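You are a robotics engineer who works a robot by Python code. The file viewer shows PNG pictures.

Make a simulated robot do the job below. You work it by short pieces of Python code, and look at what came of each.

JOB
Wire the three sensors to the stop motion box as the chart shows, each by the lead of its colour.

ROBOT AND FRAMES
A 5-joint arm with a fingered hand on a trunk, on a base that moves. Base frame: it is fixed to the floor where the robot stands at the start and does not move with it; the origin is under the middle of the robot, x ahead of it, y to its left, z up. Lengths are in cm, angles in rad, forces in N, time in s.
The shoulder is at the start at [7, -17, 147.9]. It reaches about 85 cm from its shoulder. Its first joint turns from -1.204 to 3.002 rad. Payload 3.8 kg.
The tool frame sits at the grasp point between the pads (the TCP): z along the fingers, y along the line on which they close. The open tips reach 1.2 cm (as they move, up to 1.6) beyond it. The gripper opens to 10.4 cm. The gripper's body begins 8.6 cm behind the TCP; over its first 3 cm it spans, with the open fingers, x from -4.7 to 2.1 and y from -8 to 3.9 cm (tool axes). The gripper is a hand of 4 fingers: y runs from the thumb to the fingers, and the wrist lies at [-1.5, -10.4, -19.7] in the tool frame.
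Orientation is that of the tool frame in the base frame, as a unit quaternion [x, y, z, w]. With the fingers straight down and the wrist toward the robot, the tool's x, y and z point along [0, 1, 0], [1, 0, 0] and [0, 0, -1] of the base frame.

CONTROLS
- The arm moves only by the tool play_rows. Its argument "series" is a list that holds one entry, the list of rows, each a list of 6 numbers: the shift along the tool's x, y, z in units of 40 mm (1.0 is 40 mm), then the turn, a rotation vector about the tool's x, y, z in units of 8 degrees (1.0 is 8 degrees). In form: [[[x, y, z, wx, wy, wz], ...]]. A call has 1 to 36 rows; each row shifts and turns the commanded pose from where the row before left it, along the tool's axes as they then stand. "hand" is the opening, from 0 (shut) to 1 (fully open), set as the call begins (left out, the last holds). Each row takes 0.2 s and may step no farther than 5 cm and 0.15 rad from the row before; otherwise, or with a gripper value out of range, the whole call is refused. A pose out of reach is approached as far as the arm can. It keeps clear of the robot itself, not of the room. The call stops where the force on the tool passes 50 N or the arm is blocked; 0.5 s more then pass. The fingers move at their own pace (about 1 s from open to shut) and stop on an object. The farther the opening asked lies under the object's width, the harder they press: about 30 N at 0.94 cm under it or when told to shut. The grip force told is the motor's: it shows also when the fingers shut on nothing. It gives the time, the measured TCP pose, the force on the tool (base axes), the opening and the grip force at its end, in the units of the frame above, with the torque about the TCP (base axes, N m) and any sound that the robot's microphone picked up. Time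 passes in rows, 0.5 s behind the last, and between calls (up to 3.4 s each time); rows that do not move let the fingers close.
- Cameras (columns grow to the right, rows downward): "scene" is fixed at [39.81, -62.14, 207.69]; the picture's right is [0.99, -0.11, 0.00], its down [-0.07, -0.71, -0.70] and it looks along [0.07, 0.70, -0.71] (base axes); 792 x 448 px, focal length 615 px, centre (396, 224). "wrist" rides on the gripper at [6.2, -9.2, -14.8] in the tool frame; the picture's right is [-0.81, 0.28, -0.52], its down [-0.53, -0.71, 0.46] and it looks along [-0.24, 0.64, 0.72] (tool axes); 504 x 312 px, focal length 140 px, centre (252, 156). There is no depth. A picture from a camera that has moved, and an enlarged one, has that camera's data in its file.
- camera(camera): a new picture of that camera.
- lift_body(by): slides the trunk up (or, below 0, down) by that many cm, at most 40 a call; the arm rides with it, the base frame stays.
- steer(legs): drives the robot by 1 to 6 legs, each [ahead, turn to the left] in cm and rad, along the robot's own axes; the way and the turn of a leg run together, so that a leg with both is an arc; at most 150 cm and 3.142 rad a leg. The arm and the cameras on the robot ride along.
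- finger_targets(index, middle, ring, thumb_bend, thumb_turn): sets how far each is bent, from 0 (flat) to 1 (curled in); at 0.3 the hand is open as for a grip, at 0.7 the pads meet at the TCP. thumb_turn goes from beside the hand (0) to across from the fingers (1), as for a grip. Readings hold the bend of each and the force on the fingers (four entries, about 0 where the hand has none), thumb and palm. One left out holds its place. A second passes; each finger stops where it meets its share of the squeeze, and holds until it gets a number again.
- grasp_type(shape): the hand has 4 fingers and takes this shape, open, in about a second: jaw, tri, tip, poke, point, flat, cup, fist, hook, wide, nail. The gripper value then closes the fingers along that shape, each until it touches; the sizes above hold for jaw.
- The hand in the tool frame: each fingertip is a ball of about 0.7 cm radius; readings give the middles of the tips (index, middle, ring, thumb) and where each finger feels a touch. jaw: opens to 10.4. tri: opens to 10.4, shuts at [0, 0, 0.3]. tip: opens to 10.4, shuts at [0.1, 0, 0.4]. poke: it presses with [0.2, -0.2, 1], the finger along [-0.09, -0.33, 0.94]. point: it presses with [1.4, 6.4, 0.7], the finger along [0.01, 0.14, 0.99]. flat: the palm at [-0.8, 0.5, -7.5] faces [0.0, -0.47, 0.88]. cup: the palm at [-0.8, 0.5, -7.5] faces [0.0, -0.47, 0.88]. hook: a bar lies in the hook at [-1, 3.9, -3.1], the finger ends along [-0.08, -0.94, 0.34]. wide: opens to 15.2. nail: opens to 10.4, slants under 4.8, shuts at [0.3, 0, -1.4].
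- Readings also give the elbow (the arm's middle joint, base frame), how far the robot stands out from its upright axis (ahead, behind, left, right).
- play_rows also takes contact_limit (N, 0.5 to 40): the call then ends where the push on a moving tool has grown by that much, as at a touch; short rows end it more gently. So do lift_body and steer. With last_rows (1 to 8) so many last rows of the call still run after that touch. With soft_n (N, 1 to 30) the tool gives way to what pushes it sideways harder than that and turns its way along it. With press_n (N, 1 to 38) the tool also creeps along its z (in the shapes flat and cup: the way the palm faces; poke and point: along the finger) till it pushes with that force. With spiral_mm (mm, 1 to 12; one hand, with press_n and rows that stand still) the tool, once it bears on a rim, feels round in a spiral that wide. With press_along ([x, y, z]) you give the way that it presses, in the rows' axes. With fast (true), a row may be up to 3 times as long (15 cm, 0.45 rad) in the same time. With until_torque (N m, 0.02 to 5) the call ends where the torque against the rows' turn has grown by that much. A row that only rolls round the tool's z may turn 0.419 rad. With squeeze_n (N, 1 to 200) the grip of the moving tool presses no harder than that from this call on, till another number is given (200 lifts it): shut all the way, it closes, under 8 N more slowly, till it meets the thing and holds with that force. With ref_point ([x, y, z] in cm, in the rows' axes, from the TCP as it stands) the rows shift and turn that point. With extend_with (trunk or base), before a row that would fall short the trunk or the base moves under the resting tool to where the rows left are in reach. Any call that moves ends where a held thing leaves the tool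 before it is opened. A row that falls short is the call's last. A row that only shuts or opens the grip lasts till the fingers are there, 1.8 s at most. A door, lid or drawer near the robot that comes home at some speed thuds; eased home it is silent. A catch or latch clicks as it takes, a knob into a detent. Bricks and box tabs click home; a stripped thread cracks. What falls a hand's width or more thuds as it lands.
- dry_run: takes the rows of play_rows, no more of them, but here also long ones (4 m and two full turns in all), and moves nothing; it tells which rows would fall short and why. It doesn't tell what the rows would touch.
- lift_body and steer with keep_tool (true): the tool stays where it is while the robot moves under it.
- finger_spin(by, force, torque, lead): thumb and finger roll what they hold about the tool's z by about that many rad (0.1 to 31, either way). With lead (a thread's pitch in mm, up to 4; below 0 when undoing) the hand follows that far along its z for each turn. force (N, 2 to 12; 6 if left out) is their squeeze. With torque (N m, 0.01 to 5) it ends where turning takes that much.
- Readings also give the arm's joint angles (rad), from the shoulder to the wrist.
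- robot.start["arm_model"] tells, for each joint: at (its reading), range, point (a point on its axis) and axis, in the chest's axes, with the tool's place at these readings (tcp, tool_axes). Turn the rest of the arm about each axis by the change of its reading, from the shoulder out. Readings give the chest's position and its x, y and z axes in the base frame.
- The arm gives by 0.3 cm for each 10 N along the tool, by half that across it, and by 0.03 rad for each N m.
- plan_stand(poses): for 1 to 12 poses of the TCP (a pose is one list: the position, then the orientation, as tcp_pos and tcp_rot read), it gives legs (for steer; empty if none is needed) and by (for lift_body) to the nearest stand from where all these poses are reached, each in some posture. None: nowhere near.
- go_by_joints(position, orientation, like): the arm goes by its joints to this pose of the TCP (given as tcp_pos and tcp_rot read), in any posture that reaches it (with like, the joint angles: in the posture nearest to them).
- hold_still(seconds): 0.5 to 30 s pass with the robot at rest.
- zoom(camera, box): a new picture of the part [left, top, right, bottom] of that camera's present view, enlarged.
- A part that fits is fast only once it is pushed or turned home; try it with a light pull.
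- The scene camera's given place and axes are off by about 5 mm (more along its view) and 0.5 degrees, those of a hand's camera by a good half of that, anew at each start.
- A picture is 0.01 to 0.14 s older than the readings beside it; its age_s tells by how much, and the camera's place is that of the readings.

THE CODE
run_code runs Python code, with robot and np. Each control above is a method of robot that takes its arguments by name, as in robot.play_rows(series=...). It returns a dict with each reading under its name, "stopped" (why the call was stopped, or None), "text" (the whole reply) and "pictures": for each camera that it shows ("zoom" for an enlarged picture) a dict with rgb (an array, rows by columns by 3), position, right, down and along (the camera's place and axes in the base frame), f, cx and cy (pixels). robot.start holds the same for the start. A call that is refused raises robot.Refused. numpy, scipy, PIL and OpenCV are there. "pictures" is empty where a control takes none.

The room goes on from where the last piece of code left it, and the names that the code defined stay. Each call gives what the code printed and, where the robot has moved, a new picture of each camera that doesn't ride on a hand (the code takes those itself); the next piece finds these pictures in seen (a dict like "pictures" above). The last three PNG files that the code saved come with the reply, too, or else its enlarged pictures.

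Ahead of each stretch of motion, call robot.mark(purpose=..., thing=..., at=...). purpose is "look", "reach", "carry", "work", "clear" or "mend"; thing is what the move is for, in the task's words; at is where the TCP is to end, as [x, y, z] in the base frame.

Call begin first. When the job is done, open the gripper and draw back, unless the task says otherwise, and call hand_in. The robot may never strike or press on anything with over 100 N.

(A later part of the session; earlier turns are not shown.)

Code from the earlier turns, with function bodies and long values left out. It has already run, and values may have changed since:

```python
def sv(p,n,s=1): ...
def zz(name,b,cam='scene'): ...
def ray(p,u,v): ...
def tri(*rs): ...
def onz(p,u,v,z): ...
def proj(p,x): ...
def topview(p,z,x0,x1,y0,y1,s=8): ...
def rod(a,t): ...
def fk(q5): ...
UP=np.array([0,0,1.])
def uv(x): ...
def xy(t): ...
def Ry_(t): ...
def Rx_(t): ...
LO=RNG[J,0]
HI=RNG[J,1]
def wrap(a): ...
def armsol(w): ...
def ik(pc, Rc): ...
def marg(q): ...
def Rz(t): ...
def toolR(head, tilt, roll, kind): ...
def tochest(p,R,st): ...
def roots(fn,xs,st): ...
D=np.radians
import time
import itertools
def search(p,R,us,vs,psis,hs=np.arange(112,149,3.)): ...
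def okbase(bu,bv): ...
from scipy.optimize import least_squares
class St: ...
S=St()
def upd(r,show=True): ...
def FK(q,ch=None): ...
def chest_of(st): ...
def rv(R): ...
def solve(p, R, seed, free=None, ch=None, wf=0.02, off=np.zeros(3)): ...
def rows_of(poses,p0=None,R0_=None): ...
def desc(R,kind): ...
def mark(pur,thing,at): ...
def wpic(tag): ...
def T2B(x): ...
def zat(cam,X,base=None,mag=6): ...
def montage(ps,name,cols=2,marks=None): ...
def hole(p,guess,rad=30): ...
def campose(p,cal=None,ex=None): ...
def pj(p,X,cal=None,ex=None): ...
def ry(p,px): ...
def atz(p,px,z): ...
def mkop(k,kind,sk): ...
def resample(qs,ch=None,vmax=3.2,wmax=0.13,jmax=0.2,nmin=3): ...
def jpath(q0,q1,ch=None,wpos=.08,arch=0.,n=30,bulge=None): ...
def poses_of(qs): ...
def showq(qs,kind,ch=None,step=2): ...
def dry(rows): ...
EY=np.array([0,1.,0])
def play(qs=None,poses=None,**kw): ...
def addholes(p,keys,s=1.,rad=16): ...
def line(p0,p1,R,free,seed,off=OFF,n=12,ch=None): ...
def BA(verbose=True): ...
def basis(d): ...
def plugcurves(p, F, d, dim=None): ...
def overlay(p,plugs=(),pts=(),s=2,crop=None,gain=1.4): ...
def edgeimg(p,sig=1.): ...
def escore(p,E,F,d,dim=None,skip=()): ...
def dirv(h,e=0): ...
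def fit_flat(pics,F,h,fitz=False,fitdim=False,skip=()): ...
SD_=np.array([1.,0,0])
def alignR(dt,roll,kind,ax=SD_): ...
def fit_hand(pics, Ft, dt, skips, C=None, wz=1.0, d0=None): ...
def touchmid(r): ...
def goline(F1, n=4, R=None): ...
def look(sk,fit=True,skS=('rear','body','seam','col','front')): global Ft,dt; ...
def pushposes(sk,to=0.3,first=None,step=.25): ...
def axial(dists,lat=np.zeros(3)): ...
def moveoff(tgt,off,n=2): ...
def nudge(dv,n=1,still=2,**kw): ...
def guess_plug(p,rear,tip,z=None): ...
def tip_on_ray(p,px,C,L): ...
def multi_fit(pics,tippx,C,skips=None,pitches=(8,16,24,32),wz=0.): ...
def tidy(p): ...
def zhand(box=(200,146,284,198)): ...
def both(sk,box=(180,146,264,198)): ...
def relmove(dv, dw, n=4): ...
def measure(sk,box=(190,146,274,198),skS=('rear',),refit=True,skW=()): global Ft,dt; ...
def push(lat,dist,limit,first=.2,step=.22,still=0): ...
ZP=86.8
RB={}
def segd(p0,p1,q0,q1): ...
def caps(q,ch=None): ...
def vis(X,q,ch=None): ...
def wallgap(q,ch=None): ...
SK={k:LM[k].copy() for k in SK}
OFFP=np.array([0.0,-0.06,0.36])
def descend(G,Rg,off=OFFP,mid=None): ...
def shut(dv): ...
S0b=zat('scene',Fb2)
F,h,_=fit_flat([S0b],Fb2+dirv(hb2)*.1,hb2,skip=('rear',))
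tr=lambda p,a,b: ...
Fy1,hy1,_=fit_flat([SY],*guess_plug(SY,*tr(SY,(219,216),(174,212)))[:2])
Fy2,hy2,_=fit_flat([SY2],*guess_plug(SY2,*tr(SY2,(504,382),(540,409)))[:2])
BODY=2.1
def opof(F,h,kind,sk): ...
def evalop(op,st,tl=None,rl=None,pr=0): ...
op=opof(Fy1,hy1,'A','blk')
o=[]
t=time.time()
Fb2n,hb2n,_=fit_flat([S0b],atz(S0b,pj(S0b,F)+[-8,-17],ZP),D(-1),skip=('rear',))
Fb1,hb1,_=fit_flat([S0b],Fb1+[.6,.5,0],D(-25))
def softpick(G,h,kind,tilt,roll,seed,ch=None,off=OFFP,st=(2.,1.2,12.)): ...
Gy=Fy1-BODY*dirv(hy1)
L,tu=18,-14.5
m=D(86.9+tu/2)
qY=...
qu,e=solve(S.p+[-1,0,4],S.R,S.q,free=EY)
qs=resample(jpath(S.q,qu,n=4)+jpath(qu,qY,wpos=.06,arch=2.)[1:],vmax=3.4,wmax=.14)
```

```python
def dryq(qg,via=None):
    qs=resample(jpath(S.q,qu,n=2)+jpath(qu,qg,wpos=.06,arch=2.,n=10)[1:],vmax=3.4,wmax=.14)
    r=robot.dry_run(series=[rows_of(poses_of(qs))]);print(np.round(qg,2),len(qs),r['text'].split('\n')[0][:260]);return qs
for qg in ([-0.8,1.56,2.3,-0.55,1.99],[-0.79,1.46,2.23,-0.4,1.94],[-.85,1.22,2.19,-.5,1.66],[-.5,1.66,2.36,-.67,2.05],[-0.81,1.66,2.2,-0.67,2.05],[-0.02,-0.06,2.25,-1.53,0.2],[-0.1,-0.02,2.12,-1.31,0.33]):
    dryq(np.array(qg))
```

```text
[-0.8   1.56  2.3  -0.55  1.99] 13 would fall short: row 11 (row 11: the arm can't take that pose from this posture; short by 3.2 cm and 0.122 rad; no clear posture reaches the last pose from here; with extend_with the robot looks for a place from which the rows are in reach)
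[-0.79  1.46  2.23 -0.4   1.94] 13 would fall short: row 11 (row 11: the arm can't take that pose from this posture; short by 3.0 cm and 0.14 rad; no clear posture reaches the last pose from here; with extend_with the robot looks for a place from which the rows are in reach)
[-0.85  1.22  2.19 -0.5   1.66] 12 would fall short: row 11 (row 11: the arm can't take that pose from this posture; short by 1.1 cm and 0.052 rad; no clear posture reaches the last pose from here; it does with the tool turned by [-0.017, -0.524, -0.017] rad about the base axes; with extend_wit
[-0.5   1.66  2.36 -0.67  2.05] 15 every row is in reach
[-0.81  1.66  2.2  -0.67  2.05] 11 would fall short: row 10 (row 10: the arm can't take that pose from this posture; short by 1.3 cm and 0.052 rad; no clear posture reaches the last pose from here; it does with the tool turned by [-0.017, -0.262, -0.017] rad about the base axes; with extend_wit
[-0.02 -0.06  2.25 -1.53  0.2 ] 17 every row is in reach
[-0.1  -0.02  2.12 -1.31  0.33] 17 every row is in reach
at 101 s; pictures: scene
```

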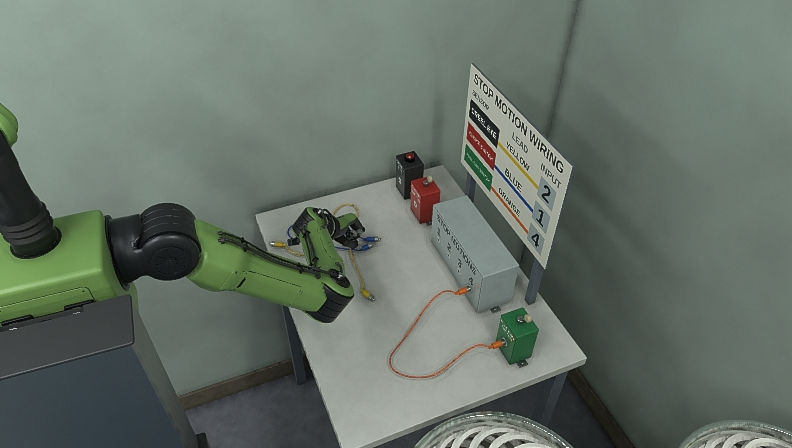

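```python
o=[]
for st in itertools.product((7,8.5,10,11.5),(10,12,14,16),(60,63,66,69,72),(124,127,130,133)):
    s_=(st[0],st[1],D(st[2]),st[3]);leg=np.hypot(36.2-st[0],10.5+st[1])
    if leg<35: continue
    for r in evalop(op,s_,tl=[5,10,15,20,25],rl=np.arange(20,61,8),pr=-2):
        w=wallgap(r[6],chest_of(s_))[0]
        if w>3 and r[6][2]>.68: o.append((st,)+r+(float(w),round(leg,1)))
o.sort(key=lambda r:-r[1])
for r in o[:14]:print('  ',r)
```

```text
((10, 16, 63, 133), 0.25, 9, 28, 0, 0, array([-0.28, -0.15,  2.18, -1.21,  0.01]), array([ 0.87,  0.32,  0.73, -1.68,  2.5 ]), 3.3, np.float64(37.3))
   ((8.5, 14, 63, 127), 0.23, 9, 30, 0, 0, array([-0.14, -0.14,  2.28, -1.46,  0.04]), array([ 0.98,  0.33,  0.73, -1.74,  2.48]), 4.1, np.float64(37.0))
   ((10, 16, 63, 130), 0.23, 9, 28, 0, 0, array([-0.26, -0.16,  2.27, -1.33,  0.01]), array([ 0.87,  0.33,  0.84, -1.78,  2.5 ]), 3.3, np.float64(37.3))
   ((8.5, 12, 63, 124), 0.22, 11, 33, 0, 0, array([-0.04, -0.16,  2.3 , -1.57,  0.05]), array([ 1.01,  0.32,  0.78, -1.76,  2.51]), 5.3, np.float64(35.7))
   ((8.5, 16, 60, 130), 0.22, 8, 30, 0, 0, array([-0.21, -0.18,  2.23, -1.34, -0.05]), array([ 0.95,  0.29,  0.7 , -1.68,  2.46]), 4.1, np.float64(38.3))
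   ((10, 14, 63, 130), 0.22, 10, 30, 0, 0, array([-0.2 , -0.18,  2.22, -1.33,  0.02]), array([ 0.89,  0.31,  0.8 , -1.71,  2.53]), 4.4, np.float64(35.9))
   ((8.5, 14, 60, 127), 0.2, 10, 33, 0, 0, array([-0.12, -0.2 ,  2.26, -1.46, -0.04]), array([ 0.97,  0.28,  0.77, -1.71,  2.49]), 5.3, np.float64(37.0))
   ((8.5, 14, 66, 127), 0.2, 8, 27, 0, 0, array([-0.16, -0.07,  2.31, -1.46,  0.12]), array([ 0.98,  0.39,  0.7 , -1.77,  2.47]), 3.3, np.float64(37.0))
   ((8.5, 16, 60, 127), 0.2, 9, 30, 0, 0, array([-0.17, -0.19,  2.31, -1.46, -0.05]), array([ 0.94,  0.3 ,  0.81, -1.78,  2.46]), 4.4, np.float64(38.3))
   ((10, 14, 63, 127), 0.2, 11, 31, 0, 0, array([-0.16, -0.18,  2.3 , -1.45,  0.02]), array([ 0.89,  0.32,  0.9 , -1.8 ,  2.53]), 4.5, np.float64(35.9))
   ((11.5, 16, 63, 133), 0.2, 10, 28, 0, 0, array([-0.31, -0.2 ,  2.19, -1.2 , -0.02]), array([ 0.79,  0.3 ,  0.89, -1.73,  2.54]), 3.4, np.float64(36.2))
   ((8.5, 12, 66, 124), 0.19, 10, 30, 0, 0, array([-0.05, -0.09,  2.33, -1.58,  0.12]), array([ 1.02,  0.37,  0.73, -1.79,  2.49]), 4.0, np.float64(35.7))
   ((8.5, 14, 60, 124), 0.19, 11, 34, 0, 0, array([-0.07, -0.21,  2.33, -1.58, -0.02]), array([ 0.97,  0.28,  0.86, -1.79,  2.5 ]), 5.3, np.float64(37.0))
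   ((10, 16, 60, 133), 0.19, 9, 31, 0, 0, array([-0.26, -0.21,  2.16, -1.22, -0.08]), array([ 0.87,  0.27,  0.75, -1.64,  2.5 ]), 4.5, np.float64(37.3))
at 101 s; pictures: none, as the robot has not moved
```

```python
def legs_to(tu,tv,th,L1=2.):
    u0,v0=S.cp[:2];h0=np.arctan2(S.cR[1,0],S.cR[0,0])
    def sim(legs):
        u,v,h=u0,v0,h0;tr=[]
        for L,a in legs:
            for i in range(20): u+=L/20*np.cos(h+a/40);v+=L/20*np.sin(h+a/40);h+=a/20;tr.append((u,v,h))
        return np.array(tr)
    dh=th-h0;g=np.arctan2(tv-v0,tu-u0)
    s=least_squares(lambda x:sim([[L1,x[0]],[x[1],dh-x[0]]])[-1,:2]-[tu,tv],[wrap(g-h0),np.hypot(tu-u0,tv-v0)])
    legs=[[L1,float(s.x[0])],[float(s.x[1]),float(dh-s.x[0])]];return legs,sim(legs)
legs,trk=legs_to(10,15,D(63));print(legs,np.hypot(36.2-trk[:,0],10.5+trk[:,1]).min())
ch=chest_of((10,15,D(63),131))
qY,e=solve(Gy+UP*6,toolR(hy1,D(10),D(-2),'A'),np.array([-.2,-.15,2.25,-1.35,0.]),free=EY,off=OFFP,ch=ch);print(qY,e,desc(FK(qY,ch)[1],'A'))
qY0,e=solve(Gy,toolR(hy1,D(10),D(-2),'A'),qY,free=EY,off=OFFP,ch=ch);print(qY0,e,desc(FK(qY0,ch)[1],'A'))
qY1,e=solve(Gy+UP*3,toolR(hy1,D(10),D(-2),'A'),qY,free=EY,off=OFFP,ch=ch);print(qY1)
qs=dryq(qY1);showq(qs,'A',step=3)
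for u,v,h in trk[::6]:
    c=chest_of((u,v,h,135.2));print(FK(qY1,c)[0],FK(qY1,c)[2][2],wallgap(qY1,c))
```

```text
[[2.0, -1.0824799487599506], [17.92221703636394, 0.665466596765343]] 35.8625340619882
[-0.16 -0.18  2.37 -1.53  0.03] 0.0002920289078213878 {'yhead': np.float64(59.9), 'yroll': np.float64(2.0), 'tilt': np.float64(10.8)}
[-0.24 -0.16  2.21 -1.29  0.01] 0.00014844281096600216 {'yhead': np.float64(59.9), 'yroll': np.float64(2.0), 'tilt': np.float64(9.6)}
[-0.2  -0.17  2.3  -1.4   0.02]
[-0.2  -0.17  2.3  -1.4   0.02] 18 every row is in reach
[55.76 37.4  88.34] [58.2, 1.6, -31.3] el [ 39.   5. 112.] wr [ 42.  33. 106.] [-0.15  0.83  1.56 -1.11  0.59]
[49.29 38.53 91.55] [63.5, 0.0, -31.5] el [ 38.   5. 111.] wr [ 37.  33. 109.] [-0.17  0.8   1.81 -1.29  0.51]
[39.91 40.04 92.07] [71.9, -0.5, -25.3] el [ 34.   4. 108.] wr [ 30.  32. 111.] [-0.18  0.65  2.   -1.35  0.39]
[30.47 40.92 92.78] [78.5, 1.2, -16.8] el [ 29.   4. 105.] wr [ 24.  31. 112.] [-0.18  0.46  2.16 -1.38  0.28]
[21.01 41.26 93.58] [82.1, 3.3, -6.2] el [ 21.   4. 102.] wr [ 19.  30. 113.] [-0.19  0.22  2.26 -1.38  0.17]
[11.53 41.21 94.16] [83.3, 3.0, 5.8] el [ 11.   4. 101.] wr [ 14.  29. 113.] [-0.2  -0.06  2.3  -1.4   0.06]
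[ 8.07 41.14 94.32] [83.8, 2.0, 10.2] el [  8.   4. 102.] wr [ 12.  30. 113.] [-0.2  -0.17  2.3  -1.4   0.02]
[10.22 40.53 94.36] [  7.7    3.2  101.84] (np.float64(18.3), np.float64(9.8))
[22.16 34.61 94.36] [  7.87   0.03 101.84] (np.float64(24.6), np.float64(9.8))
[31.59 25.18 94.36] [  7.01  -3.03 101.84] (np.float64(34.6), np.float64(9.8))
[37.52 13.24 94.36] [  5.22  -5.65 101.84] (np.float64(47.2), np.float64(9.8))
[40.07 19.95 94.36] [ 10.09  -2.45 101.84] (np.float64(40.3), np.float64(9.8))
[40.44 30.81 94.36] [ 15.5    2.92 101.84] (np.float64(29.0), np.float64(9.8))
[38.65 41.54 94.36] [ 19.73   9.25 101.84] (np.float64(17.9), np.float64(9.8))
at 101 s; pictures: scene
```

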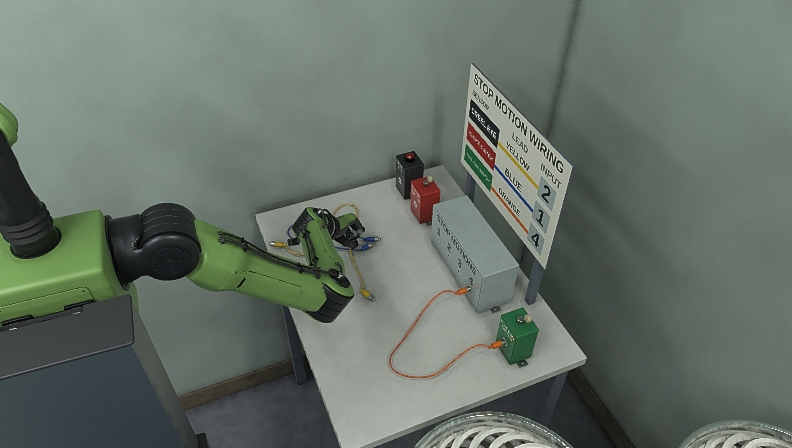

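```python
mark('reach','yellow lead, plug at the table edge',Gy)
r=play(qs)
r=upd(robot.steer(legs=legs))
p=wpic('y_hover');p['cam']='wrist';tidy(p);sv(np.clip(p['rgb']*1.3,0,255).astype('u1'),'w.png',2)
Hy=tidy(zat('wrist',Fy1-dirv(hy1),p,mag=4));montage([overlay(Hy,[(Fy1,dirv(hy1))],[Gy])],'m.png',1)
SA=zat('scene',[48,38,87],mag=3.5);sv(SA,'s.png')
```

```text
t 105.2 stop: None | p [ 8.11 41.33 94.06] q [-0.2  -0.17  2.28 -1.39  0.02] chest [ -3.72   1.21 135.16] 86.9 | F [ 1.07  0.09 -0.5 ] gap 0.02 grip 30.0 [0.0, 0.1, 0.0, 0.0, 0.0, 0.1]
    ["joints allow a turn about the tool's z of: [0.0, 0.0]"]
   err [ 0.03  0.19 -0.26] [-0.24  0.1   0.1 ]
t 110.6 stop: None | p [39.08 45.47 94.13] q [-0.2  -0.17  2.28 -1.39  0.02] chest [ 10.77  14.51 135.23] 60.7 | F [ 0.   0.  -0.4] gap 0.02 grip 29.8 [0.0, 0.0, 0.0, 0.1, 0.0, 0.0]
at 113 s; pictures: scene, w.png, m.png, s.png
```

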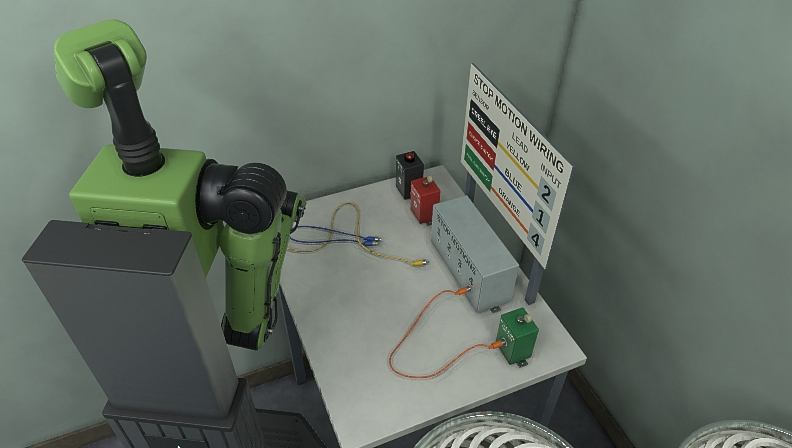

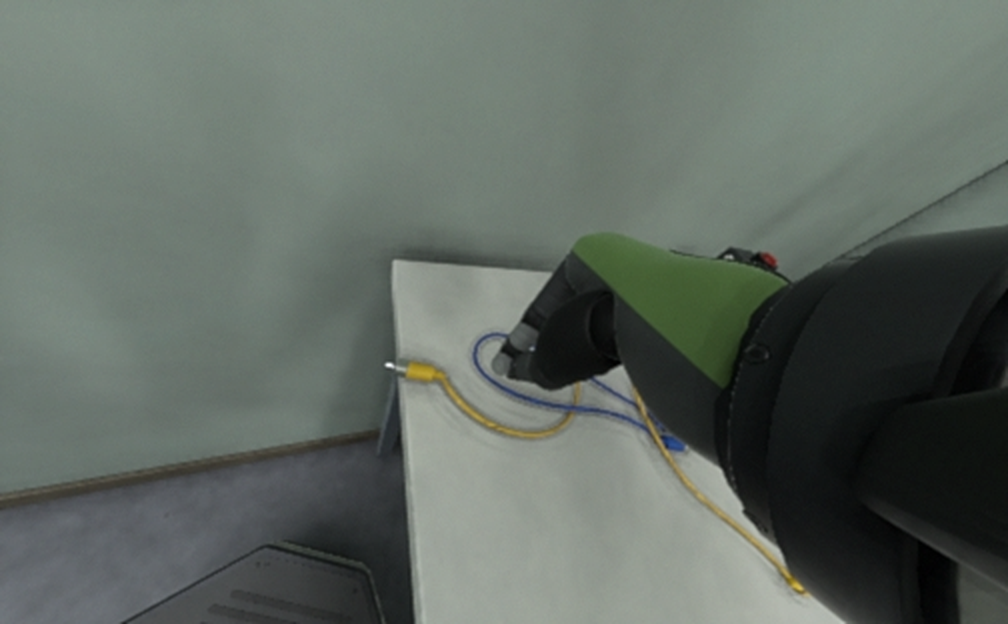

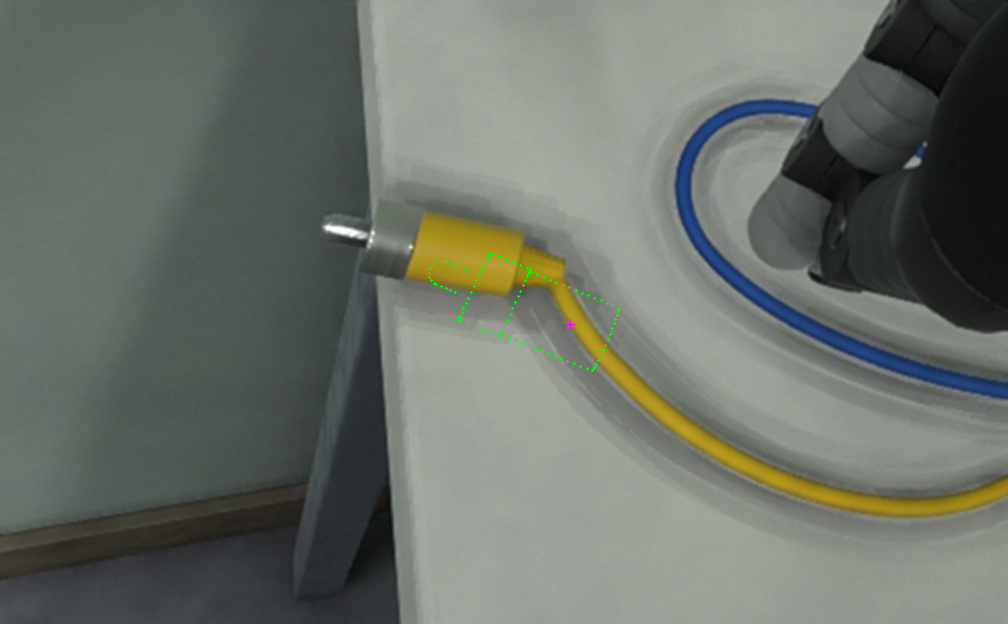

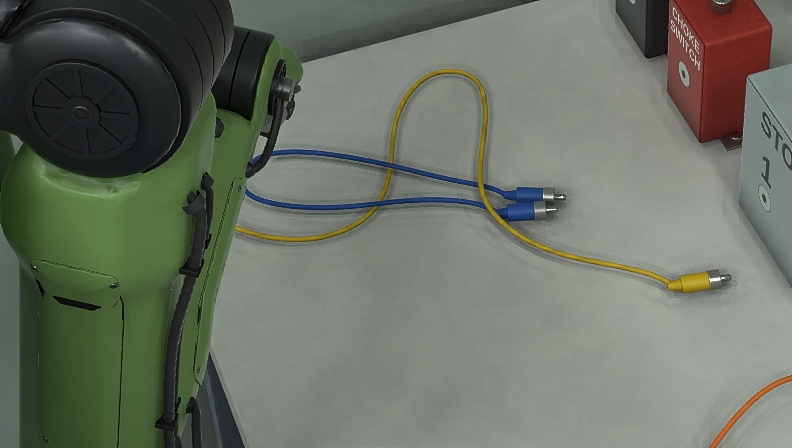

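```python
Hy=tidy(zat('wrist',Fy1+[-1,1.5,0],p))
F,h,L=guess_plug(Hy,pj(Hy,atz(tidy(zat('wrist',Fy1-dirv(hy1),p,mag=4)),(259,131),ZP)),pj(Hy,atz(tidy(zat('wrist',Fy1-dirv(hy1),p,mag=4)),(169,114),ZP)))
Fy1,hy1,_=fit_flat([Hy],F,h);print(Fy1,np.degrees(hy1),L)
Gy=Fy1-BODY*dirv(hy1)
montage([overlay(Hy,[(Fy1,dirv(hy1))],[Gy])],'m.png',1)
for hh in (135.2,131):
    ch=(np.r_[S.cp[:2],hh],S.cR)
    for st_ in ((.3,.3,30),(3,1.5,4)):
        q,e=softpick(Gy,hy1,'A',18,2,S.q,ch,st=st_);R=FK(q,ch)[1];d_=R.T@dirv(hy1)
        qi,e2=solve(SK['blk']+[-2.2,0,0],alignR(d_,D(30),'A'),np.array([.84,.3,.77,-1.59,2.56]),free=d_,off=OFFP,ch=ch)
        print(hh,'pick',q,e,'ins',qi,round(e2,2),desc(FK(qi,ch)[1],'A')['yroll'],wallgap(qi,ch)[0],vis(SK['blk'],qi,ch))
```

```text
[33.17 49.13 86.8 ] 160.13297667105778 3.633104249743754
135.2 pick [-0.21 -0.29  2.02 -1.17 -0.29] [ -0.    -0.   -11.95] ins [ 0.97  0.26  0.49 -1.51  2.47] 0.0 -29.9 4.5 ('palm2', np.float64(-1.5))
135.2 pick [-0.21 -0.28  2.02 -1.16 -0.21] [-3.43 -0.46 -9.59] ins [ 0.97  0.26  0.49 -1.51  2.54] 0.0 -30.2 4.4 ('palm2', np.float64(-1.3))
131 pick [-0.18 -0.31  2.15 -1.32 -0.28] [ -0.    -0.   -10.47] ins [ 0.91  0.27  0.74 -1.7   2.49] 0.0 -29.9 4.5 ('palm2', np.float64(-1.4))
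131 pick [-0.18 -0.3   2.15 -1.32 -0.21] [-2.97 -0.4  -8.47] ins [ 0.92  0.27  0.74 -1.7   2.55] 0.0 -30.2 4.3 ('palm2', np.float64(-1.2))
at 117 s; pictures: m.png
```

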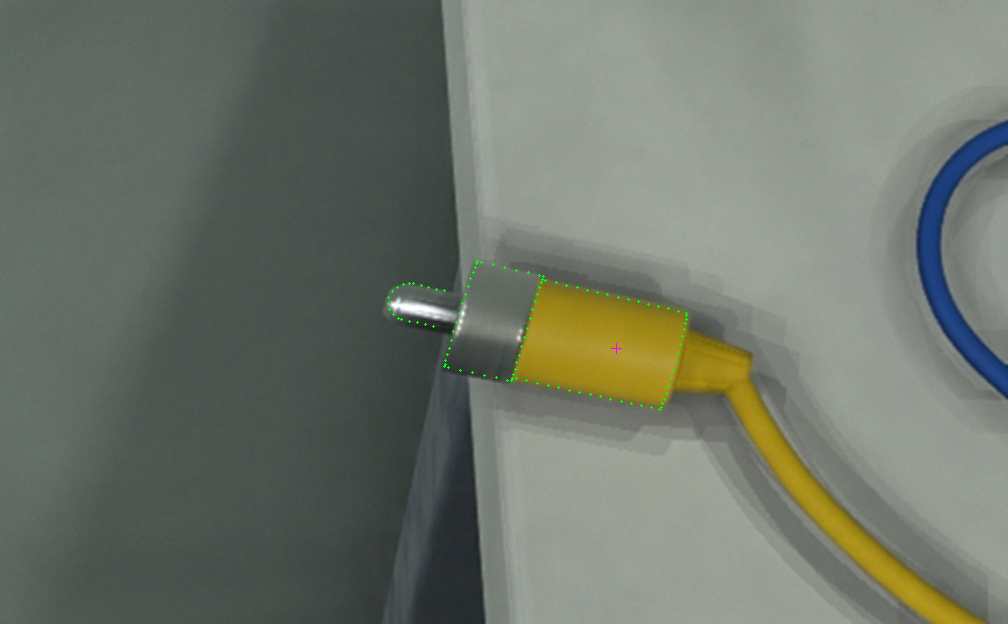

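```python
BODY=2.3;OFFP=np.array([0.03,-0.07,0.36])
upd(robot.steer(legs=[[0,float(D(7.5))]]))
upd(robot.lift_body(by=-3.5))
Hy=zhand((196,152,280,204))
Fy1n,hy1n,_=fit_flat([Hy],Fy1,hy1,skip=('rear',));print(Fy1n,np.degrees(hy1n))
montage([overlay(Hy,[(Fy1n,dirv(hy1n))],[Fy1-BODY*dirv(hy1)])],'m.png',1)
q,e=softpick(Fy1n-BODY*dirv(hy1n),hy1n,'A',18,2,S.q,st=(2,1.,5));R=FK(q)[1];d_=R.T@dirv(hy1n)
qi,e2=solve(SK['blk']+[-2.2,0,0],alignR(d_,D(30),'A'),np.array([.84,.3,.77,-1.59,2.56]),free=d_,off=OFFP)
print('pick',q,e,'ins',qi,round(e2,2),desc(FK(qi)[1],'A')['yroll'],wallgap(qi)[0])
```

```text
t 122.0 stop: None | p [34.66 48.84 94.11] q [-0.2  -0.17  2.28 -1.39  0.02] chest [ 10.77  14.51 135.2 ] 68.3 | F [-0.06 -0.19  0.9 ] gap 0.02 grip 29.7 [0.0, 0.0, 0.0, 0.1, 0.1, 0.0]
t 123.3 stop: None | p [34.65 48.83 90.73] q [-0.2  -0.17  2.28 -1.4   0.02] chest [ 10.68  14.57 131.79] 68.3 | F [ 0.22  0.04 -0.3 ] gap 0.02 grip 29.8 [0.0, 0.0, 0.0, 0.0, 0.0, 0.0]
[33.09 49.11 86.8 ] 160.84563719179923
pick [-0.23 -0.15  2.19 -1.28 -0.08] [ -1.33  -0.07 -12.45] ins [ 0.96  0.39  0.57 -1.73  2.48] 0.0 -22.0 1.4
at 124 s; pictures: scene, m.png
```

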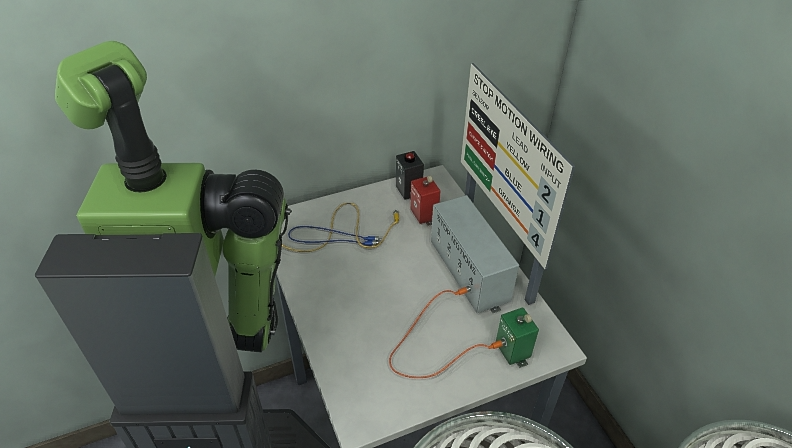

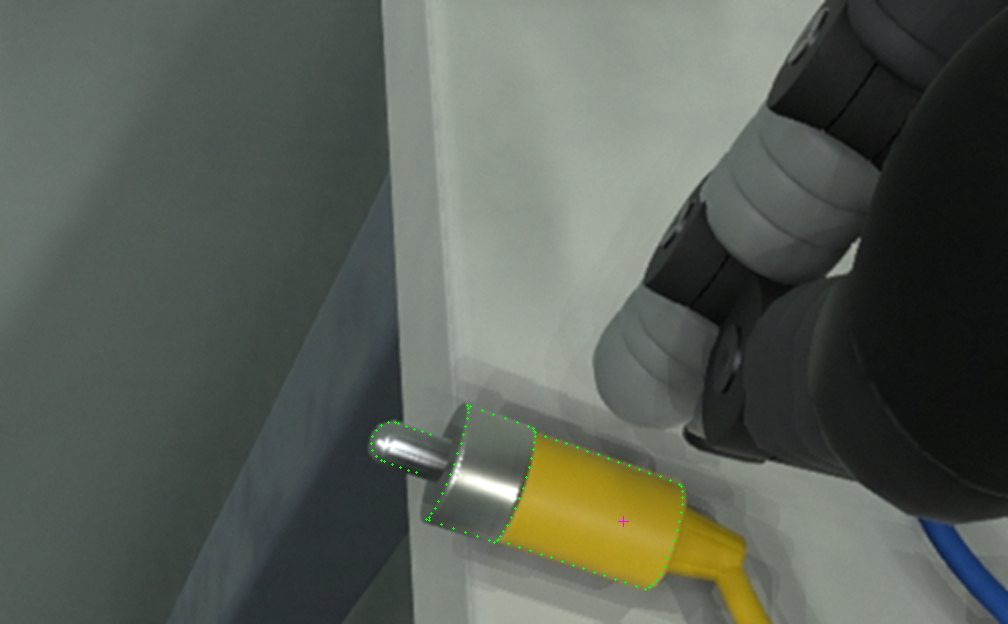

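```python
Fy1,hy1=Fy1n,hy1n;Gy=Fy1-BODY*dirv(hy1);Rg=FK(q)[1]
qs=resample(line(S.p+S.R@OFFP,Gy+UP*1.7,Rg,EY,S.q,off=OFFP,n=4),vmax=1.2);r=play(qs,hand=0.235);print(r['fingertips'])
def touchdown(G,Rg,off=OFFP):
    qs=line(S.p+S.R@off,G+UP*.9,Rg,EY,S.q,n=2,off=off)[1:]+line(G+UP*.9,G-UP*.3,Rg,EY,S.q,n=4,off=off)[1:]
    r=play(poses=[FK(q)[:2] for q in qs],contact_limit=3)
    ft=[S.p+S.R@np.array(t) for t in r['fingertips']];print('tips',ft[0],ft[3],'mid-G',(ft[0]+ft[3])/2-G,desc(S.R,'A'));return r
r=touchdown(Gy,Rg)
H0=zhand((206,152,290,204));F,h,_=fit_flat([H0],Fy1,hy1,skip=('rear',));print(F,np.degrees(h),'pinch rel. collar',H0['tp']+H0['tR']@OFFP-F)
montage([overlay(H0,[(F,dirv(h))],[Gy])],'m.png',1)
```

```text
t 128.7 stop: None | p [35.65 48.41 88.79] q [-0.21 -0.14  2.24 -1.35 -0.07] chest [ 10.69  14.58 131.79] 68.3 | F [ 0.73 -0.01  0.1 ] gap 2.21 grip 0.0 [0.0, 0.0, 0.0, 0.0, 0.1, 0.0]
    ["joints allow a turn about the tool's z of: [0.0, 0.0]"]
   err [ 0.31  0.03 -0.07] [-0.09 -0.14  0.16]
[[-0.01, 1.78, 0.41], [-0.91, -0.42, -4.63], [-2.48, -0.69, -5.58], [0.0, -2.0, 0.32]]
t 130.5 stop: stopped in row 6: the force on the tool changed by as much as was asked; the commanded pose now lies on the row's line, as far along as the tool got | p [35.2  48.43 87.2 ] q [-0.23 -0.15  2.2  -1.29 -0.07] chest [ 10.68  14.56 131.78] 68.3 | F [-0.21 -0.35  0.5 ] gap 2.35 grip 0.0 [0.0, 0.0, 0.0, 0.0, 0.1, 0.0]
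    ["joints allow a turn about the tool's z of: [0.0, 0.0]", "stopped in row 6: the force on the tool changed by as much as was asked; the commanded pose now lies on the row's line, as far along as the tool got"]
   err [-0.14  0.04  0.34] [0.03 0.21 0.05]
tips [35.8  50.11 86.85] [34.47 46.57 86.82] mid-G [-0.13 -0.01  0.03] {'yhead': np.float64(69.5), 'yroll': np.float64(1.9), 'tilt': np.float64(5.7)}
[33.11 49.23 86.8 ] 160.90880468233877 pinch rel. collar [ 2.   -0.81  0.12]
at 131 s; pictures: scene, m.png
```

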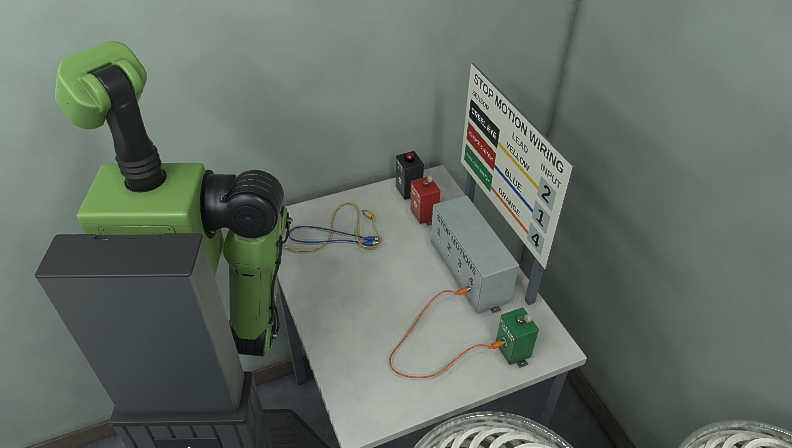

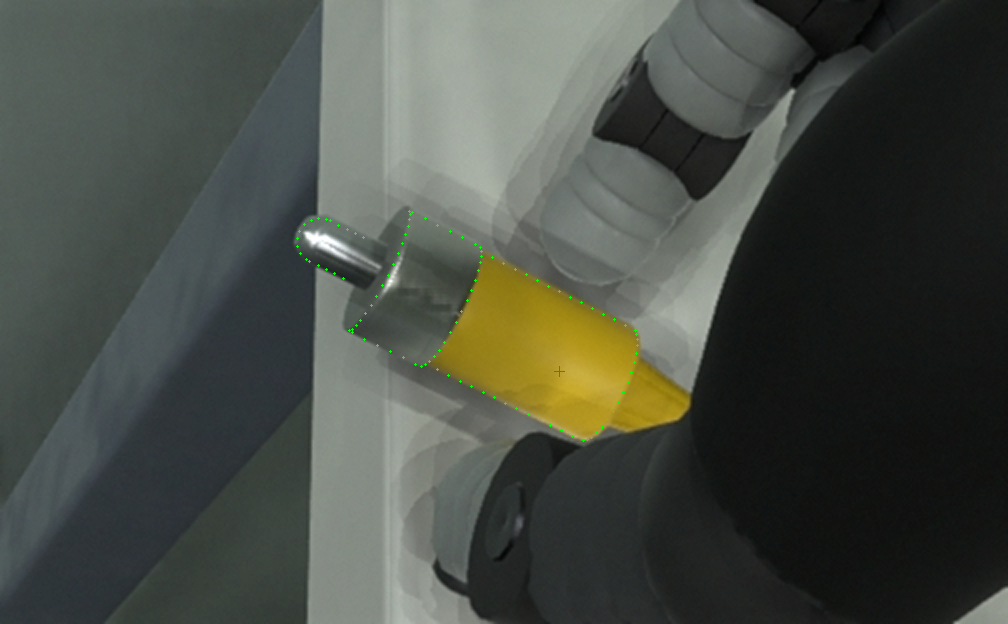

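```python
r=shut(np.array([0.03,0,-0.05]))
H0=zhand((206,152,290,204));F,h,_=fit_flat([H0],F,h,skip=('rear',));print(F,np.degrees(h))
Ft=H0['tR'].T@(F-H0['tp']);dt=H0['tR'].T@dirv(h);print(Ft,dt,'axis at x=0',Ft-dt*Ft[0]/dt[0])
montage([overlay(H0,[(F,dirv(h))],[])],'m.png',1)
SA=zat('scene',[55,44,87],mag=4.5);sv(SA,'s.png')
```

```text
t 132.2 stop: None | p [35.13 48.32 87.36] q [-0.23 -0.15  2.2  -1.29 -0.07] chest [ 10.67  14.56 131.79] 68.3 | F [-0.56 -0.46  2.7 ] gap 0.65 grip 30.3 [26.0, 0.1, 0.0, 0.1, 26.6, 0.1]
    ['mean force: [-0.1, -0.01, 1.54]', 'touch: [[0.0, 0.6, 0.42], -, -, [0.01, -0.74, 0.37]]', "joints allow a turn about the tool's z of: [0.0, 0.0]"]
   err [-0.09 -0.11  0.21] [-0.45  0.08 -0.02]
[0.12, 1.05, 0.36] [0.11, -1.14, 0.17]
[33.13 49.15 86.8 ] 158.78318929666543
[ 2.08 -0.02  0.78] [0.99 0.01 0.1 ] axis at x=0 [ 0.   -0.05  0.57]
at 133 s; pictures: scene, m.png, s.png
```

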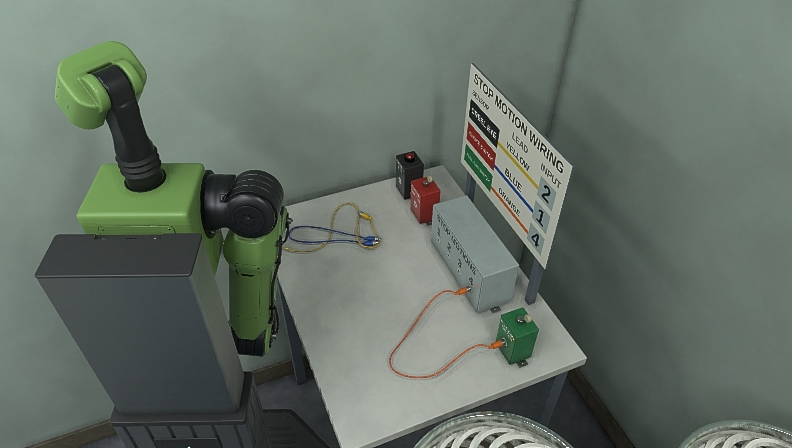

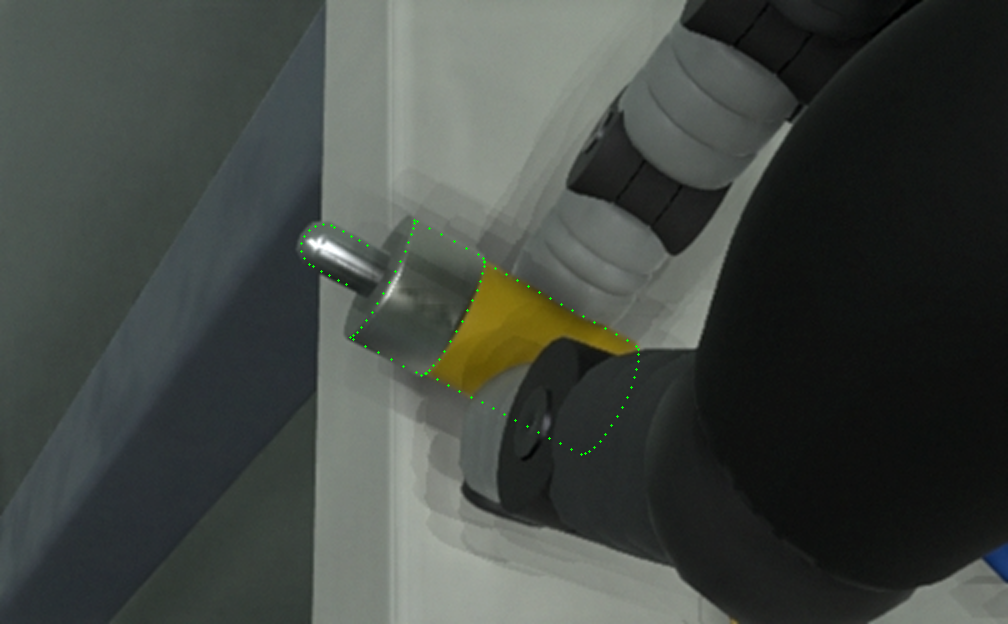

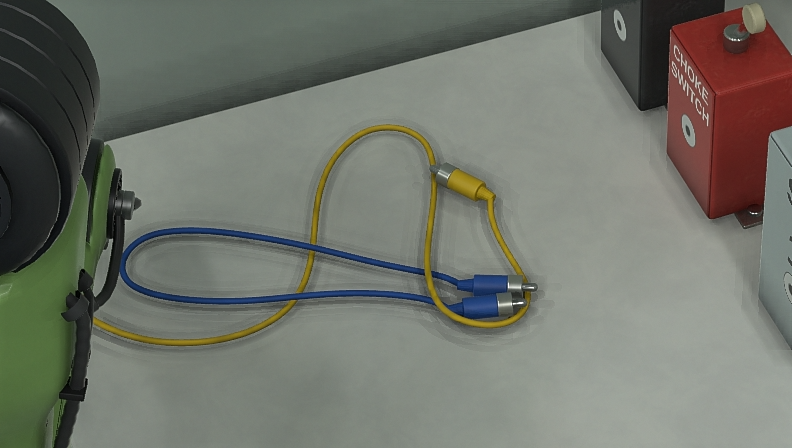

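```python
def ins_opts(sk,Ft,dt,ch,kind,back=1.5,rolls=(-40,-15,10,35,60)):
    out=[]
    for ro in rolls:
        R=alignR(dt,D(ro),kind);Rb=ch[1];p=SK[sk]-SD_*back-R@Ft
        for s in ik(Rb.T@(p-ch[0]),Rb.T@R):
            q,e=solve(SK[sk]-SD_*back,R,s[0],free=dt,off=Ft,ch=ch,wf=.002)
            if e<.03 and not any(np.abs(q-o).max()<.05 for o in out): out.append(q)
    return out
for dv,ps,hh in [(0,68.3,131.8),(0,55,131.8),(0,45,131.8),(0,35,131.8),(0,68.3,140),(0,55,140),(0,45,140),(-6,68.3,131.8),(-12,68.3,131.8),(-6,55,131.8),(-8,50,136)]:
    m=D((68.3+ps)/2);ch=chest_of((S.cp[0]+dv*np.cos(m),S.cp[1]+dv*np.sin(m),D(ps),hh))
    for q in ins_opts('2',Ft,dt,ch,'A',back=3.5): print(dv,ps,hh,q,round(marg(q),2),desc(FK(q,ch)[1],'A')['yroll'],vis(SK['2']-SD_*2.8,q,ch))
SY2=zat('scene',[61,51,87]);Fy2,hy2,_=fit_flat([SY2],*guess_plug(SY2,*tr(SY2,(478,191),(434,170)))[:2],skip=('pin','tip'));print(Fy2,np.degrees(hy2))
montage([overlay(SY2,[(Fy2,dirv(hy2))],s=3,crop=(Fy2,700,500))],'s.png',1)
```

```text
0 68.3 131.8 [-0.19  0.7   0.35  1.67 -2.38] 0.32 -43.9 ('thumb', np.float64(2.2))
0 55 131.8 [-0.92  1.49  1.66  0.23 -2.07] 0.23 -79.0 ('upper', np.float64(-4.6))
0 45 140 [ 0.31  0.35  1.45 -1.92  2.26] 0.08 -16.6 ('palm2', np.float64(-1.1))
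-6 68.3 131.8 [-0.29  0.77  0.7   1.3  -2.36] 0.64 -51.8 ('thumb', np.float64(2.0))
-12 68.3 131.8 [-0.85  1.42  1.5   0.25 -1.95] 0.3 -80.3 ('upper', np.float64(-2.4))
-6 55 131.8 [-1.12  2.03  1.68  0.06 -1.62] 0.03 -59.7 ('wrist', np.float64(-3.8))
-8 50 136 [ 0.5   0.38  1.27 -1.95  2.26] 0.05 -16.8 ('palm2', np.float64(-1.2))
[61.47 49.67 86.8 ] 124.258764879902
at 133 s; pictures: s.png
```

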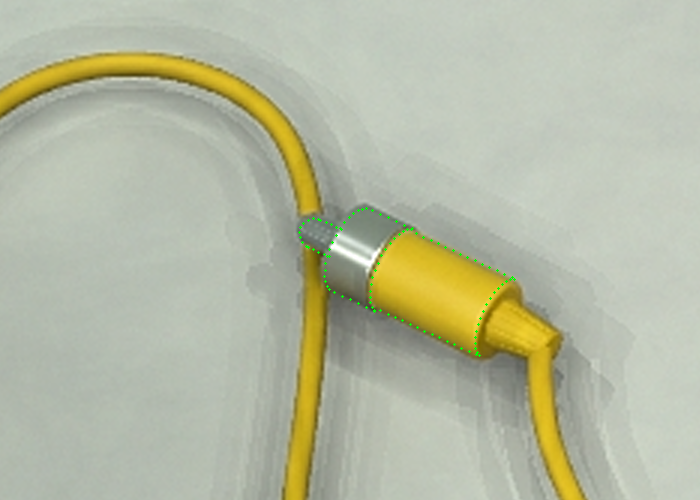

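```python
def rollof(R,dt):
    y=R[:,1]-SD_*R[0,1];return np.degrees(np.arctan2(-y[2],-y[1])) if dt[0]>0 else np.degrees(np.arctan2(y[2],y[1]))
def scan_ins(sk,Ft,dt,kind,stands,rl,back=1.0):
    o=[]
    for st in stands:
        s_=(st[0],st[1],D(st[2]),st[3]);ch=chest_of(s_)
        def fn(x): R=alignR(dt,x,kind);return SK[sk]-SD_*back-R@Ft,R
        for ro,b,s in roots(fn,D(np.array(rl)),s_):
            w=wallgap(s[0],ch)
            if w[0]>2.5 and w[1]>1.5: o.append((tuple(round(float(x),1) for x in st),round(marg(s[0]),2),round(np.degrees(ro)),s[0].round(2),float(w[0]),vis(SK[sk]-SD_*(back-.7),s[0],ch)))
    o.sort(key=lambda r:-r[1]);return o
stands=[]
for dv in (0,-4,-8,-12,-16,-20):
  for ps in range(20,111,6):
    for hh in (131.8,138,144):
        m=D((68.3+ps)/2);stands.append((S.cp[0]+dv*np.cos(m),S.cp[1]+dv*np.sin(m),ps,hh))
o=scan_ins('2',Ft,dt,'A',stands,np.arange(-40,91,6))
print(len(o))
for r in o[:14]:print(r)
print('same height')
for r in [r for r in o if r[0][3]<132][:10]:print(r)
print('on the spot')
for r in [r for r in o if abs(r[0][0]-S.cp[0])<.2][:10]:print(r)
```

```text
116
((5.9, 8.2, 38.0, 144.0), 0.58, 30, array([ 0.68,  0.2 ,  0.74, -1.43,  2.15]), 36.6, ('palm2', np.float64(-1.6)))
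((4.5, 4.3, 50.0, 144.0), 0.57, 23, array([ 0.73,  0.34,  0.6 , -1.43,  2.24]), 33.9, ('palm2', np.float64(-1.6)))
((8.1, 11.5, 32.0, 144.0), 0.52, 32, array([ 0.59,  0.14,  0.93, -1.49,  2.1 ]), 37.5, ('palm2', np.float64(-1.5)))
((5.5, 8.4, 32.0, 144.0), 0.52, 34, array([ 0.76,  0.12,  0.61, -1.32,  2.1 ]), 38.3, ('palm2', np.float64(-1.5)))
((3.0, 5.3, 32.0, 138.0), 0.51, 35, array([ 0.9 ,  0.11,  0.55, -1.39,  2.1 ]), 38.6, ('palm2', np.float64(-1.6)))
((6.2, 7.9, 44.0, 144.0), 0.49, 25, array([ 0.62,  0.28,  0.83, -1.52,  2.21]), 34.6, ('palm2', np.float64(-1.6)))
((3.5, 5.0, 38.0, 138.0), 0.49, 31, array([ 0.81,  0.19,  0.72, -1.52,  2.14]), 37.2, ('palm2', np.float64(-1.5)))
((5.1, 3.9, 56.0, 144.0), 0.49, 17, array([ 0.67,  0.41,  0.66, -1.52,  2.29]), 31.7, ('palm2', np.float64(-1.3)))
((10.7, 14.6, 26.0, 144.0), 0.48, 35, array([ 0.51,  0.08,  1.08, -1.53,  2.04]), 38.5, ('palm2', np.float64(-1.5)))
((2.5, 0.8, 50.0, 138.0), 0.48, 25, array([ 0.85,  0.34,  0.6 , -1.52,  2.22]), 34.8, ('palm2', np.float64(-1.7)))
((8.0, 11.6, 26.0, 144.0), 0.46, 36, array([ 0.65,  0.06,  0.83, -1.41,  2.04]), 38.7, ('palm2', np.float64(-1.7)))
((1.1, 1.8, 38.0, 131.8), 0.46, 33, array([ 0.98,  0.18,  0.6 , -1.55,  2.14]), 38.0, ('palm2', np.float64(-1.4)))
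((4.0, 4.6, 44.0, 144.0), 0.45, 28, array([ 0.81,  0.26,  0.48, -1.32,  2.19]), 36.0, ('palm2', np.float64(-1.6)))
((0.4, -2.6, 50.0, 131.8), 0.45, 28, array([ 1.01,  0.33,  0.51, -1.55,  2.2 ]), 36.1, ('palm2', np.float64(-1.6)))
same height
((1.1, 1.8, 38.0, 131.8), 0.46, 33, array([ 0.98,  0.18,  0.6 , -1.55,  2.14]), 38.0, ('palm2', np.float64(-1.4)))
((0.4, -2.6, 50.0, 131.8), 0.45, 28, array([ 1.01,  0.33,  0.51, -1.55,  2.2 ]), 36.1, ('palm2', np.float64(-1.6)))
((2.5, 5.8, 26.0, 131.8), 0.42, 39, array([ 0.95,  0.02,  0.67, -1.53,  2.06]), 38.8, ('palm2', np.float64(-1.8)))
((3.0, 5.3, 32.0, 131.8), 0.36, 35, array([ 0.87,  0.11,  0.83, -1.65,  2.1 ]), 38.6, ('palm2', np.float64(-1.6)))
((4.9, 9.0, 20.0, 131.8), 0.35, 41, array([ 0.84, -0.05,  0.89, -1.62,  2.01]), 38.9, ('palm2', np.float64(-1.8)))
((1.8, 1.3, 44.0, 131.8), 0.34, 29, array([ 0.9 ,  0.27,  0.75, -1.67,  2.17]), 36.3, ('palm2', np.float64(-1.6)))
((9.0, 10.9, 62.0, 131.8), 0.33, 85, array([-0.82,  1.34,  1.44,  0.41, -2.09]), 41.0, ('upper', np.float64(-0.7)))
((1.3, -3.1, 56.0, 131.8), 0.33, 23, array([ 0.92,  0.42,  0.64, -1.68,  2.24]), 34.0, ('palm2', np.float64(-1.6)))
((5.2, 8.7, 26.0, 131.8), 0.3, 37, array([ 0.78,  0.04,  1.01, -1.71,  2.05]), 38.7, ('palm2', np.float64(-1.7)))
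((3.5, 5.0, 38.0, 131.8), 0.27, 31, array([ 0.81,  0.2 ,  0.94, -1.74,  2.13]), 37.0, ('palm2', np.float64(-1.5)))
on the spot
((10.7, 14.6, 26.0, 144.0), 0.48, 35, array([ 0.51,  0.08,  1.08, -1.53,  2.04]), 38.5, ('palm2', np.float64(-1.5)))
((10.7, 14.6, 32.0, 144.0), 0.41, 30, array([ 0.46,  0.17,  1.15, -1.59,  2.1 ]), 36.6, ('palm2', np.float64(-1.6)))
((10.7, 14.6, 20.0, 144.0), 0.4, 39, array([ 0.55, -0.  ,  0.99, -1.45,  1.97]), 38.8, ('palm2', np.float64(-1.8)))
((10.7, 14.6, 38.0, 144.0), 0.35, 25, array([ 0.41,  0.25,  1.19, -1.66,  2.17]), 34.5, ('palm2', np.float64(-1.6)))
((10.7, 14.6, 20.0, 138.0), 0.34, 39, array([ 0.55, -0.  ,  1.21, -1.67,  1.97]), 38.8, ('palm2', np.float64(-1.8)))
((10.7, 14.6, 68.0, 138.0), 0.29, 84, array([-0.86,  1.13,  1.26,  0.52, -2.23]), 41.1, ('upper', np.float64(-1.5)))
((10.7, 14.6, 44.0, 144.0), 0.28, 19, array([ 0.37,  0.34,  1.21, -1.72,  2.23]), 32.2, ('palm2', np.float64(-1.4)))
((10.7, 14.6, 26.0, 138.0), 0.27, 34, array([ 0.51,  0.09,  1.28, -1.74,  2.03]), 38.4, ('palm2', np.float64(-1.5)))
((10.7, 14.6, 50.0, 144.0), 0.22, 12, array([ 0.33,  0.41,  1.21, -1.79,  2.29]), 29.7, ('palm2', np.float64(-0.7)))
((10.7, 14.6, 32.0, 138.0), 0.21, 29, array([ 0.47,  0.18,  1.34, -1.8 ,  2.09]), 36.3, ('palm2', np.float64(-1.6)))
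at 133 s; pictures: none, as the robot has not moved
```

```python
mark('carry','yellow lead to input 2',SK['2']-[2.2,0,0])
r=upd(robot.lift_body(by=7))
r=upd(robot.steer(legs=[[0,float(D(-43.5))]]));print(r['fingertips'])
H1=zhand((206,152,290,204));montage([overlay(H1,[(H1['tp']+H1['tR']@Ft,H1['tR']@dt)],[])],'m.png',1)
SA=zat('scene',[55,36,87],mag=3.5);sv(SA,'s.png')
for back in (5,0.,-.6,1.8):
  for q in ins_opts('2',Ft,dt,(S.cp,S.cR),'A',back=back,rolls=(35,)): print(back,q,round(marg(q),2),rollof(FK(q)[1],dt))
```

```text
t 134.8 stop: None | p [35.18 48.4  94.17] q [-0.23 -0.15  2.19 -1.29 -0.08] chest [ 10.71  14.54 138.7 ] 68.3 | F [ 0.67 -0.2  -0.8 ] gap 0.6 grip 30.4 [24.7, 0.1, 0.0, 0.0, 24.7, 0.0]
    ['touch: [[0.05, 0.58, 0.54], -, -, [-0.2, -0.69, 0.42]]']
t 137.4 stop: None | p [52.11 20.73 94.14] q [-0.23 -0.15  2.19 -1.29 -0.08] chest [ 10.7  14.5 138.7] 22.7 | F [-0.27 -0.54 -0.6 ] gap 0.61 grip 30.1 [24.4, 0.1, 0.0, 0.0, 24.1, 0.0]
    ['touch: [[0.12, 0.59, 0.53], -, -, [0.29, -0.69, 0.38]]']
[[0.12, 0.92, 0.45], [-0.94, -0.24, -5.91], [-2.58, -0.47, -6.6], [0.28, -1.1, 0.21]]
5 [ 0.4   0.02  1.43 -1.75  2.01] 0.26 38.20471776787
0.0 [ 0.56  0.04  1.17 -1.65  2.  ] 0.35 36.77202259816315
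-0.6 [ 0.58  0.05  1.13 -1.64  1.99] 0.37 36.63826836067333
1.8 [ 0.5   0.04  1.27 -1.69  2.  ] 0.32 37.22399834233027
at 139 s; pictures: scene, m.png, s.png
```

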